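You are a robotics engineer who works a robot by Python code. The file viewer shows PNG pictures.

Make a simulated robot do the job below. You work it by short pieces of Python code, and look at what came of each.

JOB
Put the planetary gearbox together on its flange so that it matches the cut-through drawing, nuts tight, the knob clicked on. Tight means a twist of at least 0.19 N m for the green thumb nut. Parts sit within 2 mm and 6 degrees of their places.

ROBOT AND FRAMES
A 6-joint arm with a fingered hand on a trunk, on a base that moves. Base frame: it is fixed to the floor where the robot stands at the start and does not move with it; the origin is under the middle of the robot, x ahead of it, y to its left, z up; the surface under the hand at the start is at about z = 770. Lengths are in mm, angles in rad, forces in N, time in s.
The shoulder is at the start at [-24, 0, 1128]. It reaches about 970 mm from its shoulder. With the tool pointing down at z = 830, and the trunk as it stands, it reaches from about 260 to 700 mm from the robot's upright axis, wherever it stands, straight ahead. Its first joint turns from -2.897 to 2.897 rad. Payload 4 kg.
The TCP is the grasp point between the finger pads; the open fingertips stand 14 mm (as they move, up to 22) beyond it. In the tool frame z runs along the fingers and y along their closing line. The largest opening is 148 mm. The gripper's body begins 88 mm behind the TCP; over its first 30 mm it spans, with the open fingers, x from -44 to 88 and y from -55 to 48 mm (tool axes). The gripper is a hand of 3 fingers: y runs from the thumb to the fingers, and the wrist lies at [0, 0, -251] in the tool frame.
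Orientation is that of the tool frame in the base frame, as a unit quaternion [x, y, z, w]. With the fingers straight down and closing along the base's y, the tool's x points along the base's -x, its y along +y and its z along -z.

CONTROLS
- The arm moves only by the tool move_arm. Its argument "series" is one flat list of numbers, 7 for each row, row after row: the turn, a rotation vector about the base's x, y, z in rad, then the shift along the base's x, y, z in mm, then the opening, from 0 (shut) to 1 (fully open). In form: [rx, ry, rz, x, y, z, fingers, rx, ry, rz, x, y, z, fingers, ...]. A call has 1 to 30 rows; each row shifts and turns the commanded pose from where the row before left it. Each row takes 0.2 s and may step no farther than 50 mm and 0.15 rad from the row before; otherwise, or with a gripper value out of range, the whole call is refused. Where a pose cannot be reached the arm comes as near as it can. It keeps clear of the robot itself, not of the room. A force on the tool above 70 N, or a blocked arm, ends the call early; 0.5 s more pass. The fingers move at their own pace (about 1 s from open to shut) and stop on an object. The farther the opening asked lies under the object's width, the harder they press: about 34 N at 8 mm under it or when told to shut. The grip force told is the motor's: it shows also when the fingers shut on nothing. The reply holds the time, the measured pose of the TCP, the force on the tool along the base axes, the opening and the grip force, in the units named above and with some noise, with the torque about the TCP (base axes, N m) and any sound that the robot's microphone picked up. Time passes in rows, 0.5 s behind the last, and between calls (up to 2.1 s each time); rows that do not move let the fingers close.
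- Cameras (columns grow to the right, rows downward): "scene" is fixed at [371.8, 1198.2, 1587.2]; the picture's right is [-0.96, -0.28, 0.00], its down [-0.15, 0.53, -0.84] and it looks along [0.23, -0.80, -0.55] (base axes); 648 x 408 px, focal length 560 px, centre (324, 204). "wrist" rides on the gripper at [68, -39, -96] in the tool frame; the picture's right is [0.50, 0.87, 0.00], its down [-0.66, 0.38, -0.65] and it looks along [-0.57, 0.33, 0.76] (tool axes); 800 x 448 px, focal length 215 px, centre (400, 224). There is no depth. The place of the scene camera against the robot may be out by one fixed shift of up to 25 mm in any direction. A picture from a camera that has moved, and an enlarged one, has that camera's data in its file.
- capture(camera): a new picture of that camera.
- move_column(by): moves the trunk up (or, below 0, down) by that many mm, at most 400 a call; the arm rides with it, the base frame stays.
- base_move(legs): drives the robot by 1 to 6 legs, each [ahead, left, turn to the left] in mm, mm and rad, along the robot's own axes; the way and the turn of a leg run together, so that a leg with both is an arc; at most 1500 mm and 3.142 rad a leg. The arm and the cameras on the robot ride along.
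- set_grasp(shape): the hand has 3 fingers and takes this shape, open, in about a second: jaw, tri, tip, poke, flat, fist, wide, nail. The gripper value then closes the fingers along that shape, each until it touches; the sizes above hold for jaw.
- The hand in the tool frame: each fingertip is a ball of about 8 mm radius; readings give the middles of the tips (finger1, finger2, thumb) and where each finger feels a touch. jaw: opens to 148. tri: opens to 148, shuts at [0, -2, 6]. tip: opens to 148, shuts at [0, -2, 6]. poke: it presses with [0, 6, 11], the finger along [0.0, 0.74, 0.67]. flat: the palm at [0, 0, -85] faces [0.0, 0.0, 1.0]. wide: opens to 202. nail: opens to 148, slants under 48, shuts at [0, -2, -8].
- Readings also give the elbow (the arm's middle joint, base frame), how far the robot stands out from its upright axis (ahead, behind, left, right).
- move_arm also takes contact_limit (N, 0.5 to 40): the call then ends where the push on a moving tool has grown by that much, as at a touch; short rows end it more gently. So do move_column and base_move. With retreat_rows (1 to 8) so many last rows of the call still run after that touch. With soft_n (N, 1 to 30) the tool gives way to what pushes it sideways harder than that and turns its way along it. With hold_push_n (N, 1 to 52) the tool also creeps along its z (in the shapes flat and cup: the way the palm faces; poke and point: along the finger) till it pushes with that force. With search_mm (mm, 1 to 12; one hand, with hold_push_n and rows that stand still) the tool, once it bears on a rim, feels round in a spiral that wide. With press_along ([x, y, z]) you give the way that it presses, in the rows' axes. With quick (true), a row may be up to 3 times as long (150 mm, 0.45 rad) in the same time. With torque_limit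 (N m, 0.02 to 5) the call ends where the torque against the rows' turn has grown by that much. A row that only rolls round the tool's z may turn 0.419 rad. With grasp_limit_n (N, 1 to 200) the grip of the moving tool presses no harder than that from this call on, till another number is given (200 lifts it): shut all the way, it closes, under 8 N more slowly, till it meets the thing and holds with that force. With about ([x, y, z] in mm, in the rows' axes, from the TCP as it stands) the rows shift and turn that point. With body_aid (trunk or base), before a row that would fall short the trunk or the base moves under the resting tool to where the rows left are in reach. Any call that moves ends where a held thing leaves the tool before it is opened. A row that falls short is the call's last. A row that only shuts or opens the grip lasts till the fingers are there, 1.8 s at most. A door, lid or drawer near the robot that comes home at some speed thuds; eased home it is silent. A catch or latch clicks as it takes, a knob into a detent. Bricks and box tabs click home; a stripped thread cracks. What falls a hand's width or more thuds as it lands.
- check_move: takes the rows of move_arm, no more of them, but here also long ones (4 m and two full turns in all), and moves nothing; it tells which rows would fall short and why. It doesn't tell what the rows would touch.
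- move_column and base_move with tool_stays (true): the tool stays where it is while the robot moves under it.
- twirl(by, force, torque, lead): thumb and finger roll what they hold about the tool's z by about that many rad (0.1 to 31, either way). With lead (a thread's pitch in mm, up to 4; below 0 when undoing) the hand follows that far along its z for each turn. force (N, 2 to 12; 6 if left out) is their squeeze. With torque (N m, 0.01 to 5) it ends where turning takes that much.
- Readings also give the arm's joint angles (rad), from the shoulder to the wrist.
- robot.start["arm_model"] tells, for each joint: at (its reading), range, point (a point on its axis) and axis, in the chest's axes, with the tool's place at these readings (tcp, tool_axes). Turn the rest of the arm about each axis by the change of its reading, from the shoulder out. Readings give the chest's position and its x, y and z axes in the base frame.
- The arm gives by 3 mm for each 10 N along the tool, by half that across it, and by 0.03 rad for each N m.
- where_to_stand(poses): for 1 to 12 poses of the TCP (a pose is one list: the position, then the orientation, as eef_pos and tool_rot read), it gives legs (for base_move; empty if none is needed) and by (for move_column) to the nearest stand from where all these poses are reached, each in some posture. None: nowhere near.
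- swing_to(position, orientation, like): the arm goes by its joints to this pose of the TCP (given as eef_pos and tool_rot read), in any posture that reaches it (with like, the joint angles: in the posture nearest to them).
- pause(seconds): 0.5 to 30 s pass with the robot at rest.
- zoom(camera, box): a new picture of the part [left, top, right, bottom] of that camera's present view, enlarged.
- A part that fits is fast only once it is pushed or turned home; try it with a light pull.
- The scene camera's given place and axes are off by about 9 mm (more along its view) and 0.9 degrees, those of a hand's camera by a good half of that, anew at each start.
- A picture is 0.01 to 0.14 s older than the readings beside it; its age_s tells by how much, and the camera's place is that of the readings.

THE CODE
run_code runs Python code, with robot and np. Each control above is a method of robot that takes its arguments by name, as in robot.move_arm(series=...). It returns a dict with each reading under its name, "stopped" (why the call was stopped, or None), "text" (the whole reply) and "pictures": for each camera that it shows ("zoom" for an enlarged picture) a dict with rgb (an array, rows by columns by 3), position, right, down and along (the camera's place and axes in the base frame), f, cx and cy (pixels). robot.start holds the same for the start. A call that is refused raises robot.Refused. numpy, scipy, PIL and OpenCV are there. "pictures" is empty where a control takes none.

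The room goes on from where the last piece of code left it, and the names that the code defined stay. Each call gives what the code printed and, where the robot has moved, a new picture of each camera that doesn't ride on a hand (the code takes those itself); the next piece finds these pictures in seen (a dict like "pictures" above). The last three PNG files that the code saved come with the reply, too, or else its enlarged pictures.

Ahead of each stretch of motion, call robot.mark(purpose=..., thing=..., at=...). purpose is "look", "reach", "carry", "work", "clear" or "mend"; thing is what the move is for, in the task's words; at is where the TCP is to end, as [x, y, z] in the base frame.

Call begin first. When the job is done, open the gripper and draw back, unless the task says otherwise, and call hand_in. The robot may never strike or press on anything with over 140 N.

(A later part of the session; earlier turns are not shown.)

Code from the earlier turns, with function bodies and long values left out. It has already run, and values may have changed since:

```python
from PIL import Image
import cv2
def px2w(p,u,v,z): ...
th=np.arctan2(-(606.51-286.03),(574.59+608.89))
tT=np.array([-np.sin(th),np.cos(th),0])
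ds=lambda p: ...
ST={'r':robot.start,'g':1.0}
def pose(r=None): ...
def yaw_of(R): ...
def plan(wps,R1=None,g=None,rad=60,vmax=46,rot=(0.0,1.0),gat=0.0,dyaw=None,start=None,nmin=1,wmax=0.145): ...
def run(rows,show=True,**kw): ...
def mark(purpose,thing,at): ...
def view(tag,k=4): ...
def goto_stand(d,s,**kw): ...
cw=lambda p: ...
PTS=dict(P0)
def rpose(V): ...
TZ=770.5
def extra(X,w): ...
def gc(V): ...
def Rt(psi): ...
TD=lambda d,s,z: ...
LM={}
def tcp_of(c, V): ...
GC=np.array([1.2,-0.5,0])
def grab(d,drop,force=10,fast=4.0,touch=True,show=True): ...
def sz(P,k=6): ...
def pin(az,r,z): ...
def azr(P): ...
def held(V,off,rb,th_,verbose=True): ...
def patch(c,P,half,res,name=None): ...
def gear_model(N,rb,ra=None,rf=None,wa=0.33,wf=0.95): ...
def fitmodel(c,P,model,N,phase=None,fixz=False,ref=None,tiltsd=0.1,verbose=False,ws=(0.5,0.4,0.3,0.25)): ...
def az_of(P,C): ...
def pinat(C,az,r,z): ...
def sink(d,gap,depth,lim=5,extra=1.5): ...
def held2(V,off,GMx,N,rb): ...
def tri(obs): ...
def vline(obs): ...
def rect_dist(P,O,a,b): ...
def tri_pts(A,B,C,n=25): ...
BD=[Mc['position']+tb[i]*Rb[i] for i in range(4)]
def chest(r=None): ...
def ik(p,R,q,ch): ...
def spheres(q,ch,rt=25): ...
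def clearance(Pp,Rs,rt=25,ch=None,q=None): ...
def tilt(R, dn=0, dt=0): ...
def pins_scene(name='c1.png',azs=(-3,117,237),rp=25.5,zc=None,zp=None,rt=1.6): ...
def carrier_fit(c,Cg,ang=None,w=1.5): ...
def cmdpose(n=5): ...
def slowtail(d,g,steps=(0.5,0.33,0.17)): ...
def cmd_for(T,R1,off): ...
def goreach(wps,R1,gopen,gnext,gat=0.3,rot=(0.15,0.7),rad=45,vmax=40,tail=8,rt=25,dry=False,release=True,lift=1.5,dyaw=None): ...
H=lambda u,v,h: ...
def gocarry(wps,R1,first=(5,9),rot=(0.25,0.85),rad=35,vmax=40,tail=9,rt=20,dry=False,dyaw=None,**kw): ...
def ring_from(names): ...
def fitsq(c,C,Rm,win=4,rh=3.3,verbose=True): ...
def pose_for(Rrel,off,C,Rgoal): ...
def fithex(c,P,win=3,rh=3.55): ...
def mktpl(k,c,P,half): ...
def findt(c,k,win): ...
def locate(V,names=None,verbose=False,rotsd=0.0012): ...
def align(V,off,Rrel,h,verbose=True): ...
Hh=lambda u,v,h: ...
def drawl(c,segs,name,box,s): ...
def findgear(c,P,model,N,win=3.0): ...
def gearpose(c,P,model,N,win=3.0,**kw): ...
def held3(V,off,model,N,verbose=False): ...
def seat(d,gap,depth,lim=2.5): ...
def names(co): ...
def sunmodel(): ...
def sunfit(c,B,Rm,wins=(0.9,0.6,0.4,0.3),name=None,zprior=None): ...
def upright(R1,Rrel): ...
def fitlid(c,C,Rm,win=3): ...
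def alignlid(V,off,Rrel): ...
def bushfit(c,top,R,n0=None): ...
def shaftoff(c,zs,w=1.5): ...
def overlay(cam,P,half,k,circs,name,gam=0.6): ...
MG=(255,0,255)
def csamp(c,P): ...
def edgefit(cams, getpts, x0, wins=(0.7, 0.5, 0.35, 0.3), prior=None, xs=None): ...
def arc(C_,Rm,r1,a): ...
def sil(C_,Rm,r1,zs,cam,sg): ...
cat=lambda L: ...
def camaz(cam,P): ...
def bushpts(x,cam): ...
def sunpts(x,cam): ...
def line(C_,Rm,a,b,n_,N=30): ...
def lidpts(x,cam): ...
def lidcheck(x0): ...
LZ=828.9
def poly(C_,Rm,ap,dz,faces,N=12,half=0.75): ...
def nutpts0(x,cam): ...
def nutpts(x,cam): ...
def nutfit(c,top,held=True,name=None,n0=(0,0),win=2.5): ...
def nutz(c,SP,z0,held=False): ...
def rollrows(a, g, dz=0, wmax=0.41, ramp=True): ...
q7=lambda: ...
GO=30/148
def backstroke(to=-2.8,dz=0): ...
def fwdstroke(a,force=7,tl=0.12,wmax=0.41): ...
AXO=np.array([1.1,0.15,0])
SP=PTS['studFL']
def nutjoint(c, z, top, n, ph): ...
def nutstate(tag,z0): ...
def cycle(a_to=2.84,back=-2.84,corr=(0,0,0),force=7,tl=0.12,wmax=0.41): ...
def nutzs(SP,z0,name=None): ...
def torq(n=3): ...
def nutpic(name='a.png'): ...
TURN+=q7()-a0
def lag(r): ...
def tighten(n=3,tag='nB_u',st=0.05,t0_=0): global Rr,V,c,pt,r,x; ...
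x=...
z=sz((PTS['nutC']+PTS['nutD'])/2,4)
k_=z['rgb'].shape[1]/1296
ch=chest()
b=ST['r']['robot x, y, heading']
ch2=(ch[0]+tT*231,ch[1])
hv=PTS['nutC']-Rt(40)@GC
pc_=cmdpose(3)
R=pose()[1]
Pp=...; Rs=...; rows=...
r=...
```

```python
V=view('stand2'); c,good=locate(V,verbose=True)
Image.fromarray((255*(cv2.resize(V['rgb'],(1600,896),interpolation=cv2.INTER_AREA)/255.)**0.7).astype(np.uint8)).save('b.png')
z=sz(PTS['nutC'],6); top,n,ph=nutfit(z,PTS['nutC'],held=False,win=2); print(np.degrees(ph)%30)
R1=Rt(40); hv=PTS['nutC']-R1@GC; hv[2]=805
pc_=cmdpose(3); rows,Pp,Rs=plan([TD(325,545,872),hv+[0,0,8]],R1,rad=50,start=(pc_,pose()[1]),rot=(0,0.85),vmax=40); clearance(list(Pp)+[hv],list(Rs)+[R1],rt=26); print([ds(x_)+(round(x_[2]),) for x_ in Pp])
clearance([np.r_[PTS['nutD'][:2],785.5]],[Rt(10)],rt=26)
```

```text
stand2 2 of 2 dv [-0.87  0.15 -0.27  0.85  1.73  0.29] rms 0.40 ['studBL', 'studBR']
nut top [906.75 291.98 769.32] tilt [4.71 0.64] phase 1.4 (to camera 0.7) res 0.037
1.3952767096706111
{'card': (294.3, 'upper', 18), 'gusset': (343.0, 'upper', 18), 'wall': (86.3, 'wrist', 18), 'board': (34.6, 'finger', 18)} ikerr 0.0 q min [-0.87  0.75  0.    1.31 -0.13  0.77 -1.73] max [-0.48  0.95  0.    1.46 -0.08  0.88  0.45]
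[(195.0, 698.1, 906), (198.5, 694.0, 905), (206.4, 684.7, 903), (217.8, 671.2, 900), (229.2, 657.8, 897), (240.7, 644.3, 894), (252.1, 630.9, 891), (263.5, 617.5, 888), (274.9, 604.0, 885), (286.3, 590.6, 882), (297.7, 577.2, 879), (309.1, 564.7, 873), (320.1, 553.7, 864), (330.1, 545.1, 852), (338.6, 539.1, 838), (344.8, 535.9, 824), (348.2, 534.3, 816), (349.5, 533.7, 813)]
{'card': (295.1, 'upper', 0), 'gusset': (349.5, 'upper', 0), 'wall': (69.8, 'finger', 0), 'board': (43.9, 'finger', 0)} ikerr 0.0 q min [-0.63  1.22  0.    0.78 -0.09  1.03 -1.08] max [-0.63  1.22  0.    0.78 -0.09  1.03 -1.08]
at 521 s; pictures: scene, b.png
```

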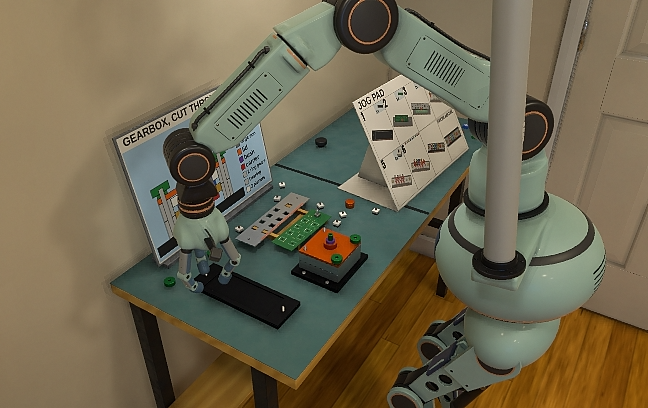

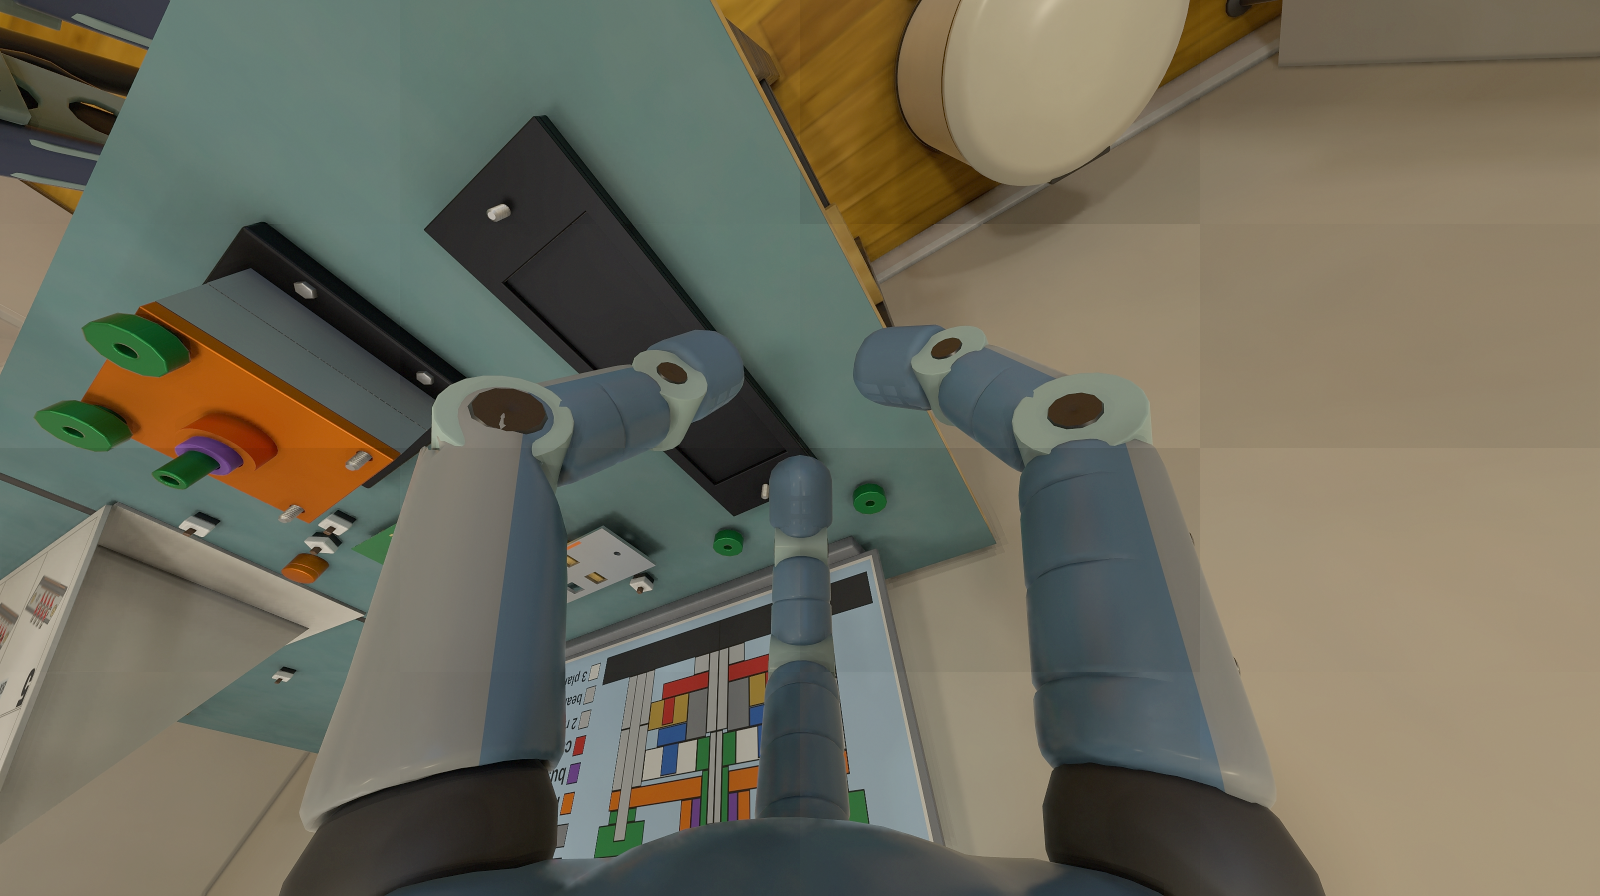

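```python
R1=Rt(46); hv=PTS['nutC']-R1@GC; hv[2]=805
rows,Pp,Rs=plan([TD(325,545,872),hv+[0,0,8]],R1,rad=50,start=(pc_,pose()[1]),rot=(0,0.85),vmax=40); clearance(list(Pp)+[hv],list(Rs)+[R1],rt=26)
mark('reach','green thumb nut',hv)
r=run(rows.tolist()+slowtail([0,0,-8],36/148,(0.65,0.35)))
V=view('nC_hover'); c=cw(V); top,n,ph=nutfit(c,PTS['nutC'],held=False,name='a.png',win=5)
d=top-gc(V); print(d); Image.fromarray(cv2.resize(V['rgb'],(1200,672),interpolation=cv2.INTER_AREA)).save('b.png')
```

```text
{'card': (294.3, 'upper', 19), 'gusset': (343.1, 'upper', 19), 'wall': (86.1, 'finger', 19), 'board': (30.6, 'finger', 19)} ikerr 0.0 q min [-0.87  0.75  0.    1.32 -0.13  0.77 -1.83] max [-0.48  0.95  0.    1.46 -0.09  0.88  0.45]
t 525.5 pos [898.  310.9 805.3] yaw 30.9 tilt(0.14,-0.08) F [0.0, 0.2, -0.1] T [-0.01, 0.01, -0.03] gap 34.4 gf 0.1 stopped: None
    {"joints allow a turn about the tool's z of": [4.712, -1.047], 'stops so far': '1, the hardest at 86 N'}
nut top [894.81 306.8  784.92] tilt [0.93 0.27] phase 0.9 (to camera -0.2) res 0.019
[ -1.92  -1.5  -21.14]
at 525 s; pictures: scene, a.png, b.png
```

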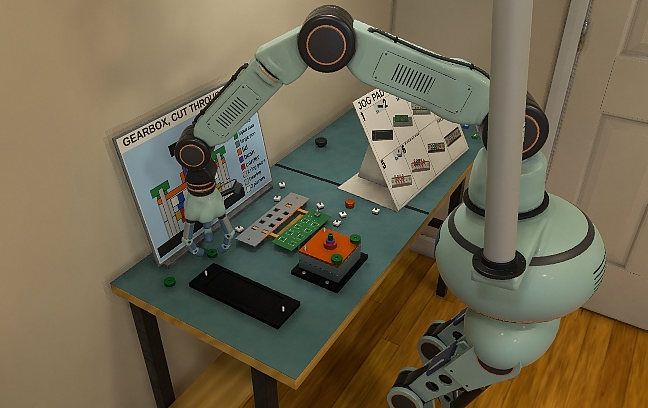

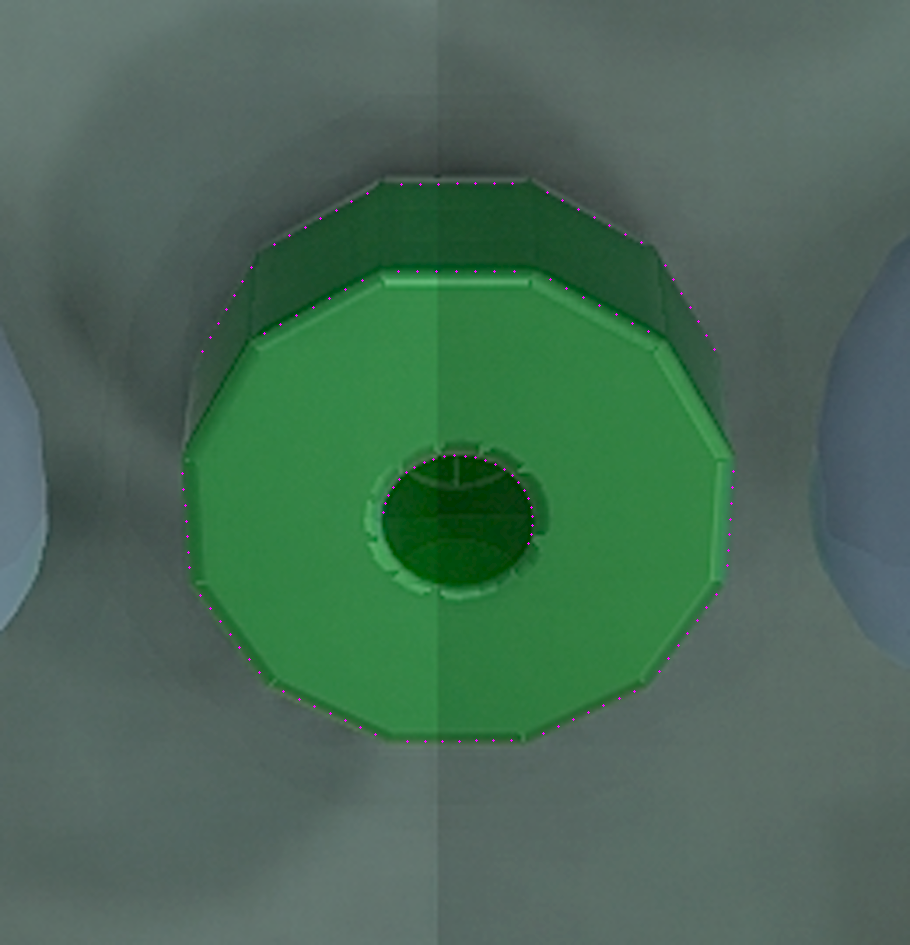

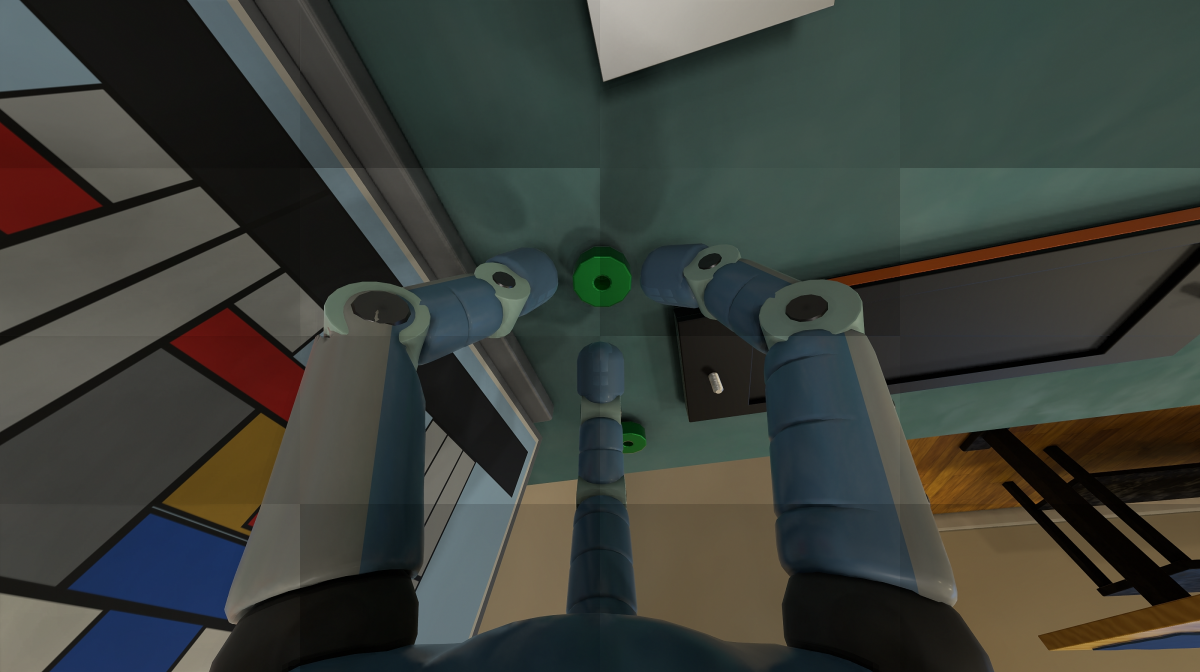

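```python
p,R=pose(); mark('reach','green thumb nut',p+[d[0],d[1],-18.6])
r=grab(d+[0.3,0.5,0],18.6,force=10,touch=False)
if r['grasp_force']<6: r=run([[0,0,0,0,0,0,0]]*2)
V=view('nC_grip'); c=cw(V); top,n,ph=nutfit(c,top,held=True,name='a.png')
p,R=rpose(V); off=R.T@(top-p); nrel=R.T@n; print('off',off,'nrel',nrel)
SP=PTS['studBR']; R1=Rt(80); tgt=SP+[0,0,13+12]-R1@off
al=gocarry([[850],np.r_[p[:2]+0.4*(tgt-p)[:2],886],np.r_[tgt[:2],886],tgt],R1,first=(5,9),rot=(0.25,0.85),rad=40,tail=8,dry=True)
```

```text
t 527.0 pos [895.4 310.1 786.3] yaw 30.9 tilt(0.14,-0.08) F [0.8, -1.2, -1.1] T [0.01, 0.05, 0.01] gap 34.4 gf 0.1 stopped: None
    {"joints allow a turn about the tool's z of": [4.712, -1.047], 'stops so far': '1, the hardest at 86 N'}
t 528.1 pos [895.4 310.2 786.4] yaw 30.9 tilt(0.14,-0.08) F [0.1, 0.6, 0.0] T [-0.01, -0.04, -0.01] gap 18.1 gf 9.5 stopped: None
    {'mean force': [-0.03, -0.17, 0.37], 'touch': [[10.7, 5.1, 5.2], [-11.9, 6.4, 6.4], [0.2, -10.2, 6.4]], "joints allow a turn about the tool's z of": [4.712, -1.047], 'stops so far': '1, the hardest at 86 N'}
[[10.7, 5.1, 5.2], [-11.9, 6.4, 6.4], [0.2, -10.2, 6.4]] [[15.3, 9.5, 6.2], [-16.6, 9.0, 6.4], [-0.3, -16.3, 5.7]]
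nut top [896.1  309.45 786.3 ] tilt [1.34 4.58] phase 29.6 (to camera -1.1) res 0.044
off [1.13 0.15 0.44] nrel [-0.06  0.06 -1.  ]
{'card': (144.5, 'camera', 12), 'gusset': (225.7, 'camera', 12), 'wall': (87.2, 'finger', 0), 'board': (30.9, 'finger', 0)} ikerr 0.0 q min [-0.48  0.37  0.    1.32 -0.16  0.3  -2.45] max [-0.39  0.95  0.    2.32 -0.09  0.79 -1.83]
16 [(348.3, 532.9, 800), (348.3, 532.9, 811), (344.2, 529.9, 836), (323.5, 515.0, 860), (295.9, 495.1, 873), (267.5, 474.7, 882), (238.3, 453.7, 886), (208.8, 432.6, 886), (179.4, 411.4, 886), (154.4, 393.5, 885), (140.6, 383.6, 878), (139.1, 382.5, 872)]
at 528 s; pictures: scene, a.png
```

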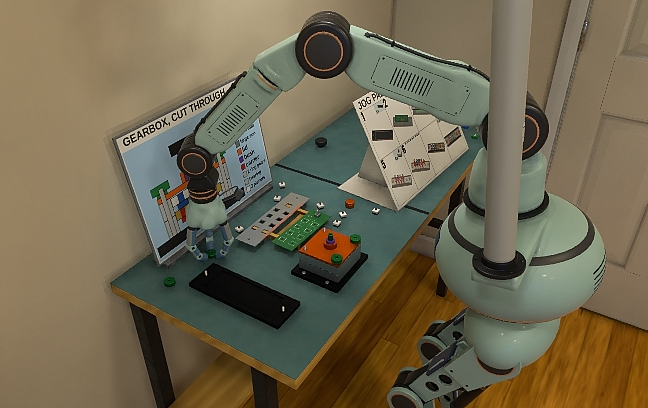

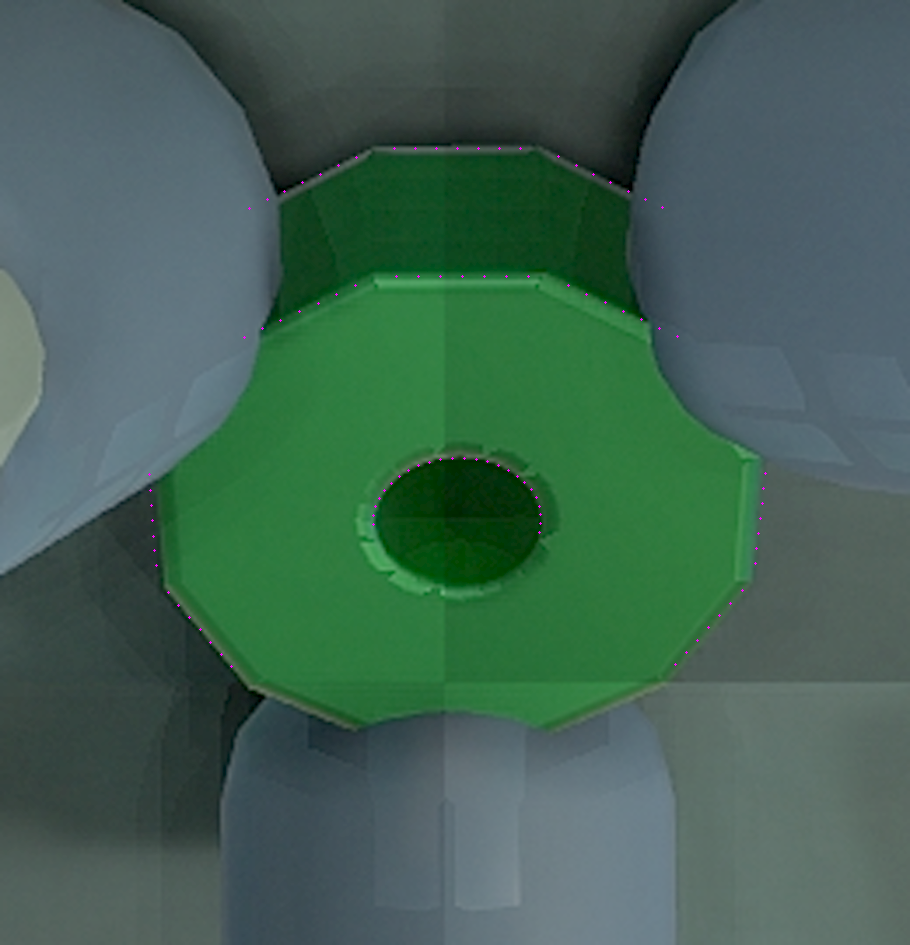

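```python
mark('carry','green thumb nut',tgt)
r=run(al)
V=view('nC_over'); c,good=locate(V,verbose=True); pt,Rr=tcp_of(c,V)
top,n,ph=nutfit(c,pt+Rr@off,held=True,name='a.png',n0=(Rr@nrel)[:2]); print('stud - nut bottom',SP-(top-13*n))
z=sz(SP,6); t2=nutjoint(c,z,top,n,ph); print(t2, SP-(t2-13*n))
overlay(z,SP+[0,0,15],(70,60),7,[(t2,n,3.4,MG),(t2,n,12.2,MG),(t2-9*n,n,12.2,MG),(SP,[0,0,1],1.98,MG)],'b.png')
overlay(c,SP+[0,0,-4],(60,60),6,[(SP,[0,0,1],1.98,MG),(SP-[0,0,1],[0,0,1],3.0,MG),(np.r_[SP[:2],LZ],[0,0,1],3.0,(0,255,255))],'c.png')
```

```text
t 531.8 pos [654.3 218.4 863.7] yaw 64.7 tilt(-0.29,-0.18) F [-0.7, 0.4, 0.2] T [-0.01, 0.02, 0.0] gap 18.6 gf 10.0 stopped: None
    {'touch': [[9.7, 5.4, 6.1], [-11.5, 6.9, 5.0], [0.7, -10.3, 5.9]], "joints allow a turn about the tool's z of": [5.411, -0.524], 'stops so far': '1, the hardest at 86 N'}
nC_over 7 of 7 dv [ 0.11 -1.66  1.96 -0.56  0.44 -0.52] rms 0.37 ['pcb1', 'pcb2', 'pcb3', 'pcb4', 'pcb5', 'panelL', 'studBL']
nut top [654.47 219.69 861.53] tilt [0.92 0.4 ] phase 5.1 (to camera 0.1) res 0.03
stud - nut bottom [ -0.47  -1.45 -10.29]
bore fit (3.62, 0.61, 0.02) along ray 1.69 resid px [1.26 0.15]
[654.37 220.71 860.19] [-0.38 -2.47 -8.95]
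at 532 s; pictures: scene, a.png, b.png, c.png
```

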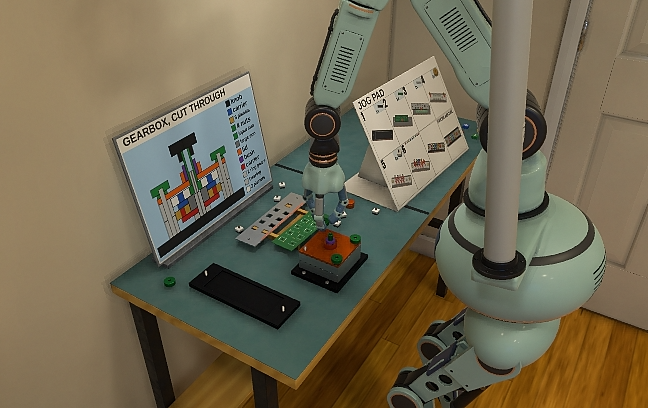

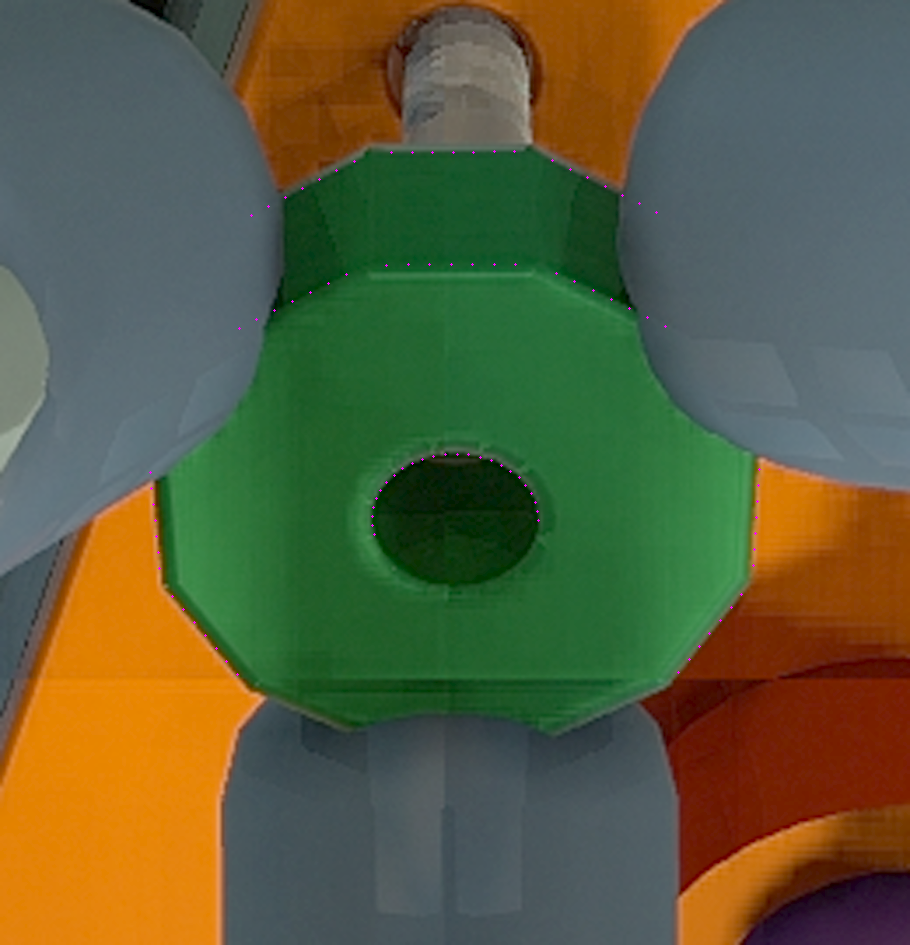

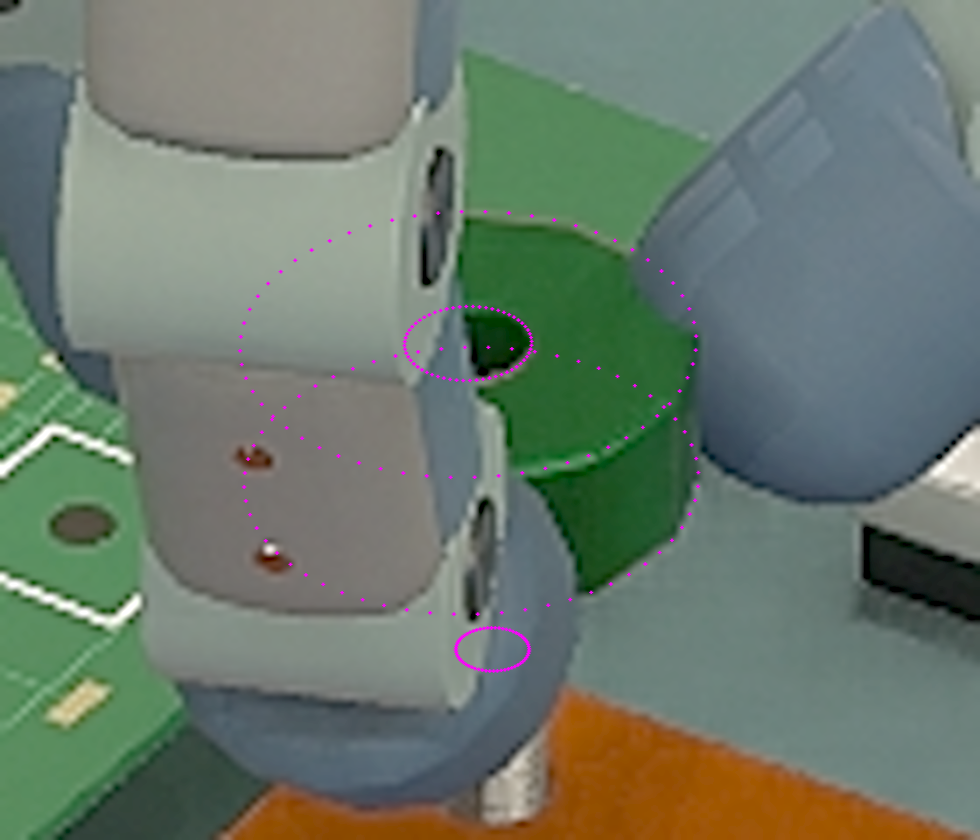

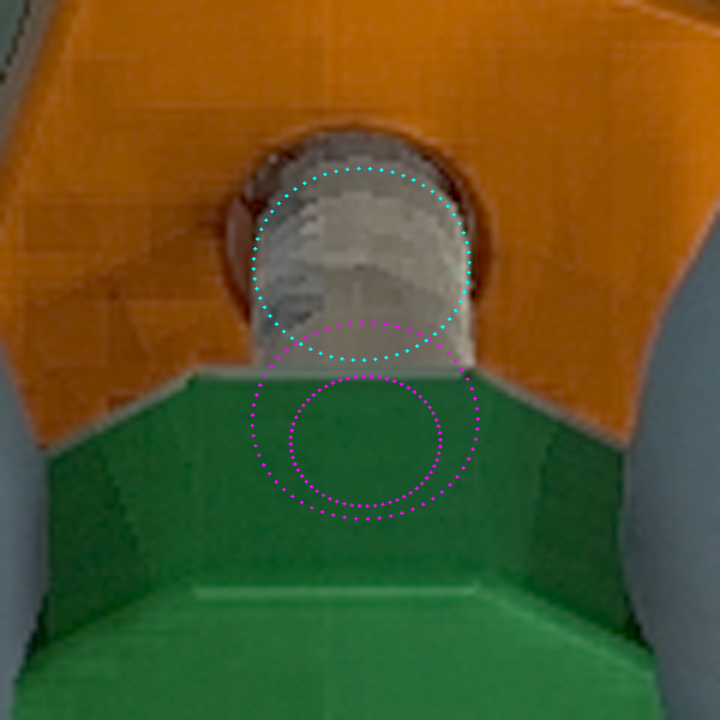

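```python
print(pt); p=pose()[0]; mark('carry','green thumb nut',p+[-0.4,-2.3,-14.5])
rows=[[0,0,0,-0.3,-1.5,-3.5,0],[0,0,0,-0.1,-0.8,-3,0],[0,0,0,0,0,-2.0,0]]+[[0,0,0,0,0,-1.5,0]]*4
r=run(rows,contact_limit=3.0)
V=view('nC_down'); c,good=locate(V,verbose=True); pt,Rr=tcp_of(c,V)
top,n,ph=nutfit(c,pt+Rr@[1,0.3,2],held=True,name='a.png'); ry=top-c['position']; t2=top+1.35*ry/np.linalg.norm(ry); print(pt,t2,'stud - nut bottom',SP-(t2-13*n),cmdpose(5))
z=sz(SP,6); overlay(z,SP+[0,0,5],(70,50),7,[(t2,n,3.4,MG),(t2,n,12.2,MG),(SP,[0,0,1],1.98,MG)],'b.png')
```

```text
[655.06 219.84 862.87]
t 533.6 pos [653.3 216.4 848.2] yaw 64.7 tilt(-0.29,-0.18) F [-0.9, -0.9, -0.9] T [-0.01, -0.02, 0.02] gap 18.4 gf 9.9 stopped: None
    {'touch': [[9.9, 6.0, 6.1], [-12.3, 7.3, 5.6], [-0.1, -10.3, 5.7]], "joints allow a turn about the tool's z of": [5.411, -0.524], 'stops so far': '1, the hardest at 86 N'}
nC_down 7 of 7 dv [ 0.28 -3.69  1.16  1.85  1.67 -0.6 ] rms 0.38 ['pcb1', 'pcb2', 'pcb3', 'pcb4', 'pcb5', 'panelL', 'studBL']
nut top [653.85 217.32 847.09] tilt [-0.24  0.83] phase 5.8 (to camera 0.6) res 0.038
[654.63 217.46 848.7 ] [653.78 218.13 846.02] stud - nut bottom [-0.05  0.21  5.22] [654.25 216.82 849.2 ]
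at 534 s; pictures: scene, a.png, b.png
```

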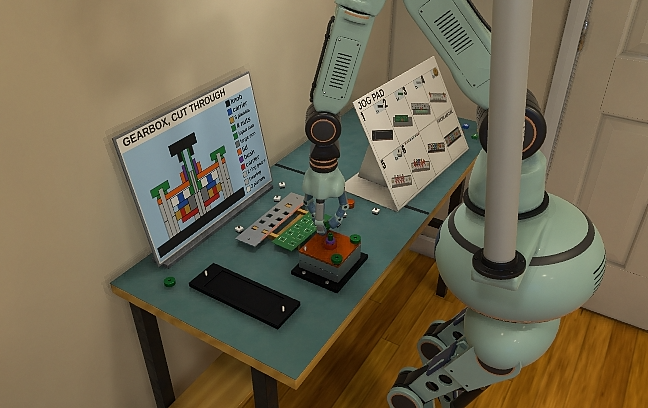

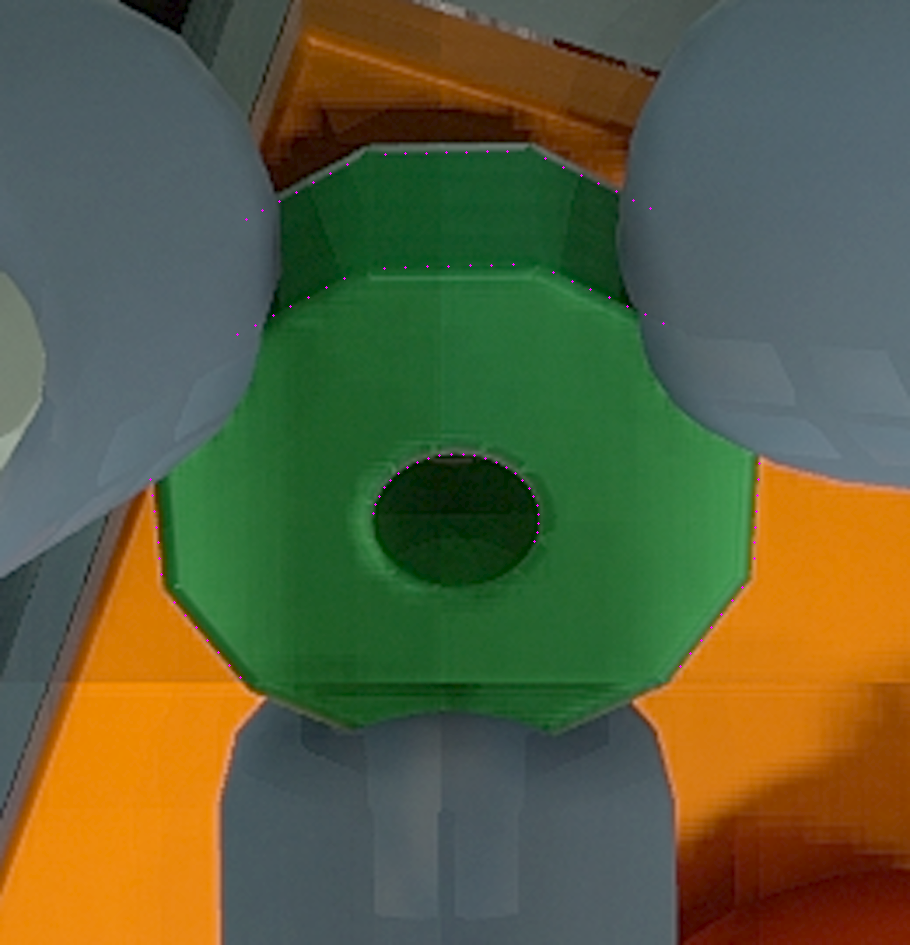

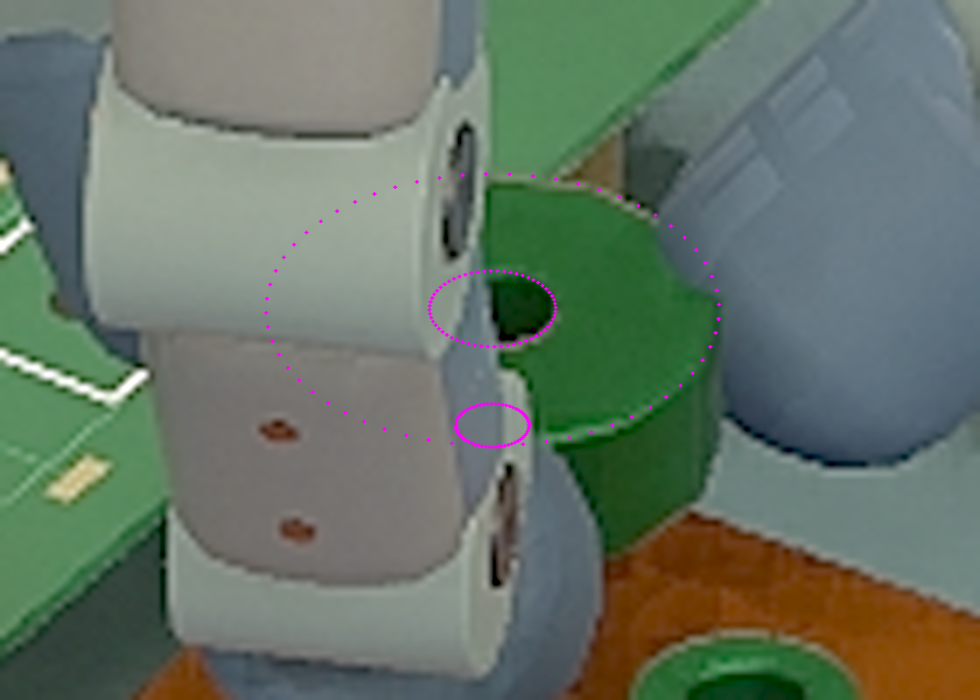

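```python
def rundown(tag,zc,nz=845.9,ncyc=3):
    global V,c,pt,Rr,x,r,TURN
    a0=q7(); a=2.84-a0; dz=-a/(2*np.pi)-0.4
    r=run(rollrows(a,0,dz),torque_limit=0.12); zc+=dz; TURN=q7()-a0; nz-=TURN/(2*np.pi)
    for i in range(ncyc+1):
        V,c,pt,Rr,x=nutstate(tag+str(i),nz); zs=nutzs(SP,nz,'b.png'); e=(pt+Rr@AXO-SP)[:2]
        print('TURN %.2f expected top %.2f; cmd z %.1f located %.1f'%(TURN/(2*np.pi),nz,zc,pt[2]),*lag(r))
        if i==ncyc or r['stopped'] or r['finger_gap']<17 or np.linalg.norm(e)>2.4 or abs(x[0]-nz)>1.0 or not 1.0<pt[2]-nz<4.2: break
        up=max(0,845.5-(zc-0.9)); cr=-0.6*e if np.linalg.norm(e)>1.2 else 0*e
        r,da=cycle(corr=(cr[0],cr[1],up)); zc+=up-da/(2*np.pi); TURN+=da; nz-=da/(2*np.pi)
    return nz,zc
p=pose()[0]; mark('work','green thumb nut',np.r_[p[:2],845.5])
nz,zc=rundown('nC_t',849.2)
```

```text
t 537.1 pos [653.4 217.1 847.3] yaw 123.9 tilt(0.05,-0.15) F [0.7, 1.2, 0.1] T [0.0, -0.02, 0.01] gap 19.8 gf 9.1 stopped: None
    {'touch': [[10.2, 5.2, 6.3], [-12.0, 5.6, 4.5], [-0.2, -11.5, 6.0]], "joints allow a turn about the tool's z of": [0.175, -5.76], 'stops so far': '1, the hardest at 86 N'}
nC_t0 3 of 3 dv [ 0.41  0.17  2.16 -0.29 -0.25  2.6 ] rms 1.19 ['pcb2', 'pcb4', 'studFR']
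nut top z 848.45 (6.55 over its seat) phase 0.6 score 0.28 0.17
hand axis - stud [ 1.28 -1.72] nut top at tool z 2.7
scene: nut top 844.73 (2.83 over seat) resid px [-0.14  0.  ] (3.28, 0.5, 0.039)
TURN 0.84 expected top 845.06; cmd z 848.0 located 851.2 lag [-2. -0. -2.] r [17.7 18.5 17.3] z [5.8 5.9 6.1]
at 537 s; pictures: scene, b.png
```

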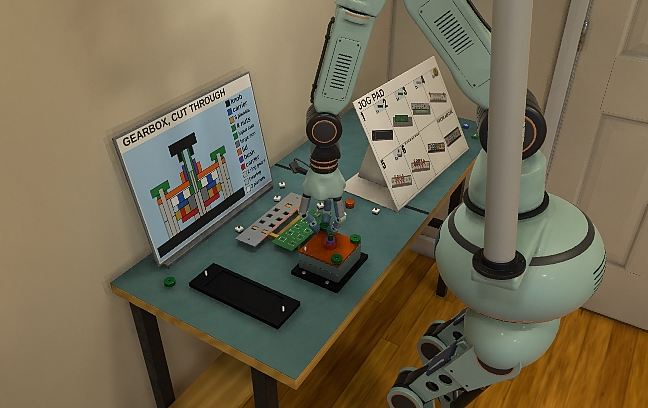

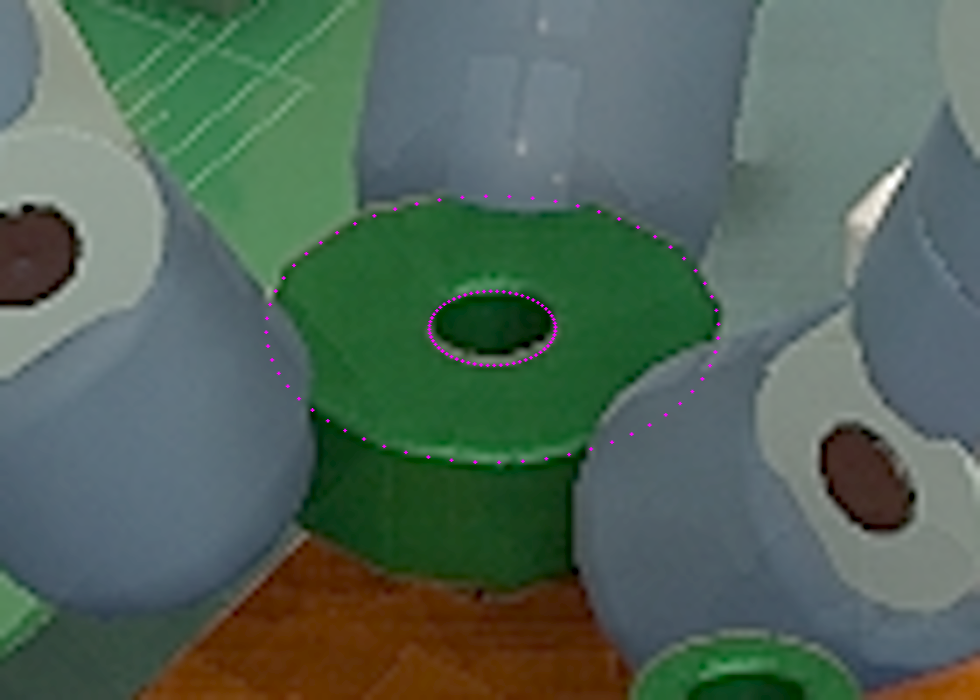

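```python
for k in ('studFR','studFL','shaft'): LM.pop(k,None)
def cycles(n,nz,zc):
    global r,TURN
    for i in range(n):
        up=max(0,845.6-(zc-0.9))
        r,da=cycle(corr=(0,0,up)); zc+=up-da/(2*np.pi); TURN+=da; nz-=da/(2*np.pi)
        zs=nutzs(SP,nz,'b.png'); print('TURN %.2f expected top %.2f; cmd z %.1f'%(TURN/(2*np.pi),nz,zc),*lag(r))
        if r['stopped'] or r['finger_gap']<17 or np.linalg.norm(r['contact_force'])>5 or abs(zs-nz)>0.5: break
    return nz,zc
nz,zc=cycles(3,844.8,zc); print(cmdpose(7))
```

```text
gap 19.3 gf 4.9 F [0.51, -0.17, 0.07]
t 546.3 pos [654.2 217.5 847.3] yaw 124.6 tilt(0.00,-0.00) F [0.0, 4.0, 0.0] T [0.03, 0.01, 0.0] gap 19.2 gf 7.5 stopped: None
    {'touch': [[8.8, 5.1, 5.7], [-11.7, 5.8, 5.9], [-0.3, -10.6, 6.2]], "joints allow a turn about the tool's z of": [0.175, -5.76], 'stops so far': '1, the hardest at 86 N'}
turned 5.67
scene: nut top 844.00 (2.10 over seat) resid px [-0.22  0.  ] (3.21, 0.59, 0.039)
TURN 1.74 expected top 843.90; cmd z 847.1 lag [3. 0. 0.] r [17.  19.2 16.8] z [5.5 5.9 5.8]
gap 20.5 gf 6.4 F [0.33, -0.3, 0.36]
t 555.3 pos [653.5 217.8 844.9] yaw 125.1 tilt(-0.05,0.15) F [-0.6, 0.6, 0.6] T [0.04, 0.03, -0.02] gap 20.0 gf 7.3 stopped: None
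    {'touch': [[9.9, 5.6, 5.8], [-11.6, 6.3, 5.8], [0.3, -12.4, 6.0]], "joints allow a turn about the tool's z of": [0.175, -5.76], 'stops so far': '1, the hardest at 86 N'}
turned 5.64
scene: nut top 842.88 (0.98 over seat) resid px [-0.22  0.  ] (3.27, 0.53, 0.039)
TURN 2.64 expected top 843.00; cmd z 846.2 lag [ 1. -2.  2.] r [17.1 18.  17.4] z [4.8 6.4 5.9]
gap 21.0 gf 5.1 F [0.11, -0.01, 0.18]
t 564.3 pos [652.7 217.3 842.9] yaw 124.3 tilt(0.15,0.05) F [-0.7, -0.7, -0.7] T [-0.02, 0.01, 0.01] gap 19.3 gf 6.1 stopped: None
    {'touch': [[9.4, 6.0, 5.4], [-12.6, 6.7, 5.4], [1.6, -12.4, 4.9]], "joints allow a turn about the tool's z of": [0.175, -5.934], 'stops so far': '1, the hardest at 86 N'}
turned 5.67
scene: nut top 842.15 (0.25 over seat) resid px [-0.25  0.  ] (3.22, 0.47, 0.039)
TURN 3.54 expected top 842.10; cmd z 845.6 lag [-3. -1.  0.] r [13.9 16.3 15.3] z [5.2 5.2 4.9]
[654.07 216.39 843.72]
at 564 s; pictures: scene, b.png
```

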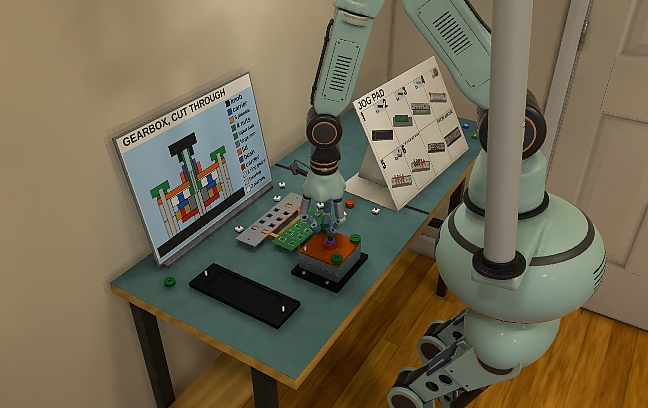

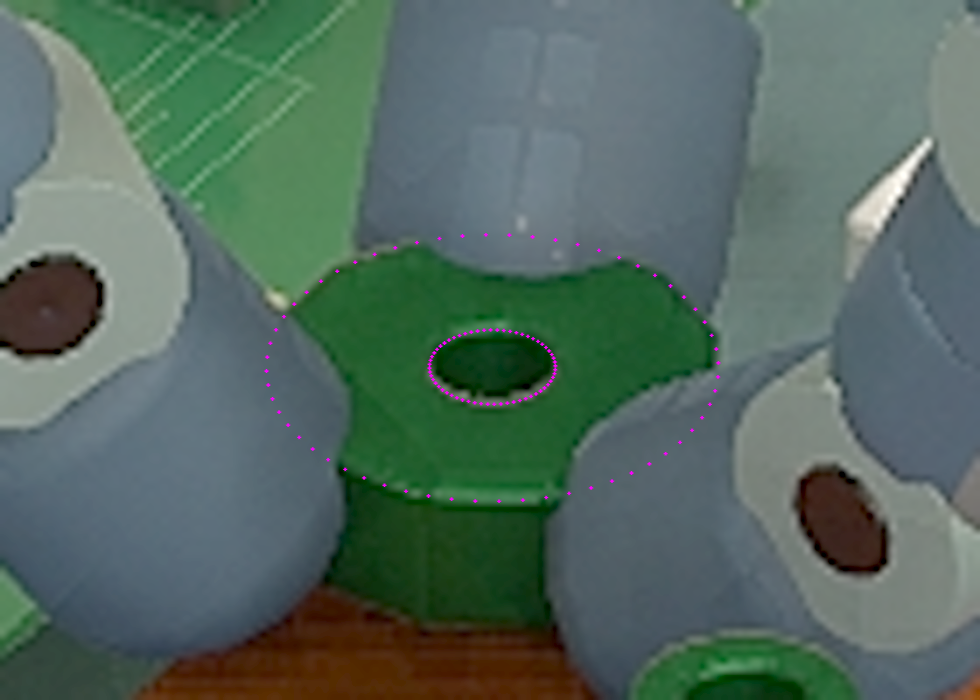

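```python
def relfit(tag,z0,held=True,name=None):
    V=view(tag); c=cw(V); p,R=rpose(V); top,n,ph=nutfit(c,np.r_[(p+R@AXO)[:2],p[2]-z0],held=held,name=name,win=3)
    ry=top-c['position']; t2=top+(1.35 if held else 1.0)*ry/np.linalg.norm(ry); o=R.T@(t2-p); rel=(np.degrees(ph)-(np.degrees(yaw_of(R))+210)+15)%30-15
    print('nut top in tool',o,'rel phase %.1f'%rel,'yaw %.1f'%np.degrees(yaw_of(R))); return o,rel
o,rel=relfit('nC_t4',2.0)
b=(300+rel%30); b=b if np.radians(b)<q7()+2.86 else b-30; print('back',b)
mark('work','green thumb nut',[654.1,216.6,845.9])
r=run([[0,0,0,0,0,0,GO]]); cp=cmdpose(7); print(cp)
r=run([[0,0,0.12,0,0.2,845.9-cp[2],GO]]+rollrows(-(np.radians(b)-0.12),GO)); print(cmdpose(7))
V,c,pt,Rr,x=nutstate('nC_t5',842.2); print(pt,'rel phase %.1f'%((np.degrees(x[1])-camaz(c,SP)+15)%30-15)); nutpic()
```

```text
nut top [655.31 217.81 845.47] tilt [-4.08  3.74] phase 13.6 (to camera 9.4) res 0.032
nut top in tool [ 0.83  0.25 -0.07] rel phase 9.4 yaw 124.2
back 309.4023085561329
t 565.6 pos [653.9 217.5 844.2] yaw 124.3 tilt(0.15,0.05) F [0.1, 0.4, -0.4] T [0.02, 0.0, 0.0] gap 28.4 gf 0.1 stopped: None
    {'mean force': [-0.14, 0.23, -0.67], "joints allow a turn about the tool's z of": [0.175, -5.934], 'stops so far': '1, the hardest at 86 N'}
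[654.05 217.22 843.35]
t 569.3 pos [654.  216.5 845.9] yaw 73.9 tilt(-0.25,-0.05) F [-0.1, 0.3, -0.2] T [-0.01, 0.0, 0.02] gap 29.8 gf 0.1 stopped: None
    {"joints allow a turn about the tool's z of": [5.585, -0.349], 'stops so far': '1, the hardest at 86 N'}
[654.2  216.74 846.08]
nC_t5 7 of 7 dv [ 0.06 -4.29  2.74  0.58  0.39 -0.46] rms 0.44 ['pcb1', 'pcb2', 'pcb3', 'pcb4', 'pcb5', 'panelL', 'studBL']
nut top z 842.46 (0.56 over its seat) phase 14.0 score 0.49 0.094
hand axis - stud [ 1.6  -0.88] nut top at tool z 3.4
[655.84 218.29 845.9 ] rel phase -1.0
at 569 s; pictures: scene, a.png
```

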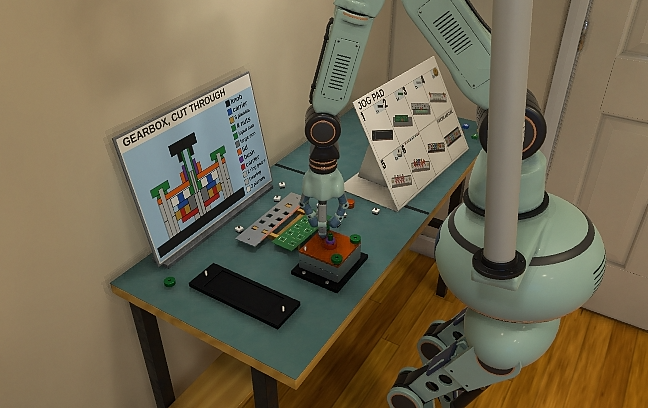

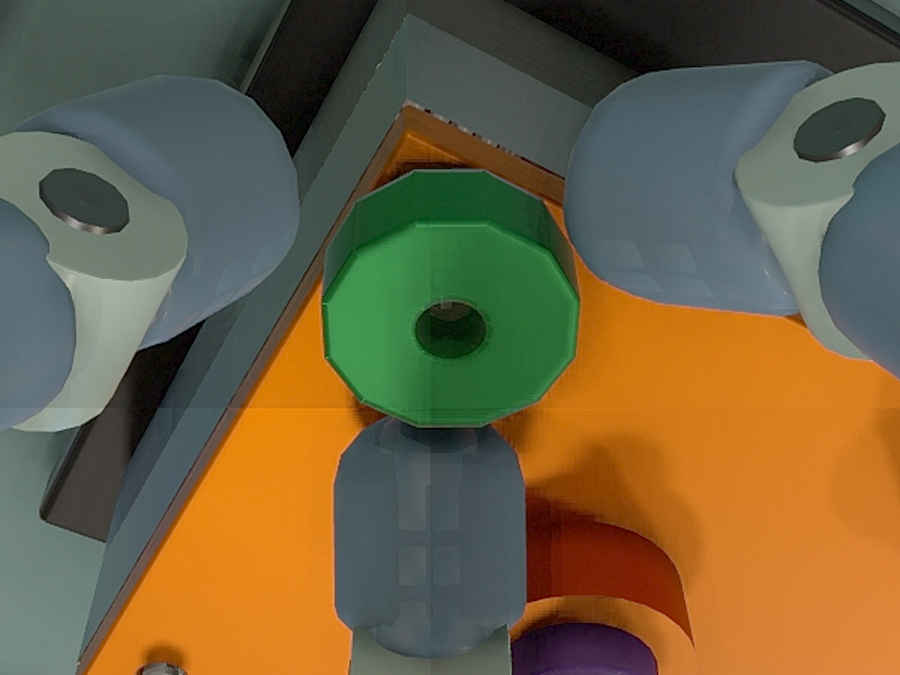

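```python
r=run([[0,0,0,-1.0,0.5,0,GO]],show=False)
r=run([[0,0,0,0,0,0,0]]*2,grasp_limit_n=28); print(*lag(r)); cp=cmdpose(7); print(cp)
if r['finger_gap']>17.5 and np.linalg.norm(r['contact_force'])<6:
    a0=q7(); a=2.3-a0
    r=run(rollrows(a,0,float(np.clip(845.5-cp[2],-0.8,0.8)),0.22),torque_limit=0.16); TURN+=q7()-a0; print('turned',q7()-a0,'q7',q7(),'TURN',TURN/(2*np.pi),*lag(r)); print(cmdpose(7))
V,c,pt,Rr,x=nutstate('nC_t6',841.8); print(pt); nutpic()
```

```text
t 571.6 pos [653.2 217.6 845.5] yaw 73.6 tilt(-0.32,0.05) F [0.8, 0.1, 0.3] T [0.05, -0.01, -0.05] gap 20.7 gf 28.5 stopped: None
    {'mean force': [0.72, 0.1, 0.19], 'touch': [[11.8, 7.3, 4.4], [-10.8, 5.7, 5.4], [0.0, -10.8, 4.4]], "joints allow a turn about the tool's z of": [5.585, -0.349], 'stops so far': '1, the hardest at 86 N'}
lag [ 2. -3.  0.] r [17.4 18.1 15.6] z [4.5 4.8 4.9]
[653.32 216.87 845.77]
t 577.1 pos [652.  218.5 849.4] yaw 155.6 tilt(0.21,0.42) F [-0.6, -0.2, 0.7] T [0.12, -0.06, 0.11] gap 18.4 gf 28.3 stopped: stopped in row 24: the torque grew by the amount asked; the commanded pose is now the measured one
    {'touch': [[11.5, 9.1, 12.2], [-9.8, 6.0, 12.6], [2.0, -10.3, 9.7]], "joints allow a turn about the tool's z of": [0.698, -5.236], 'stops so far': '1, the hardest at 86 N', 'stopped in row 24': 'the torque grew by the amount asked; the commanded pose is now the measured one'}
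turned 4.835 q7 2.276 TURN 4.311825718245629 lag [ 7. -3.  1.] r [15.2 14.9 10.2] z [5.  5.3 2.1]
[653.18 219.22 848.87]
nC_t6 4 of 4 dv [-0.64 -0.38  0.63  0.25 -0.35 -0.46] rms 0.38 ['pcb2', 'pcb5', 'pcb7', 'studBL']
nut top z 841.86 (-0.04 over its seat) phase 25.0 score 0.25 0.09
hand axis - stud [0.23 1.16] nut top at tool z 8.2
[653.08 219.91 850.07]
at 577 s; pictures: scene, a.png
```

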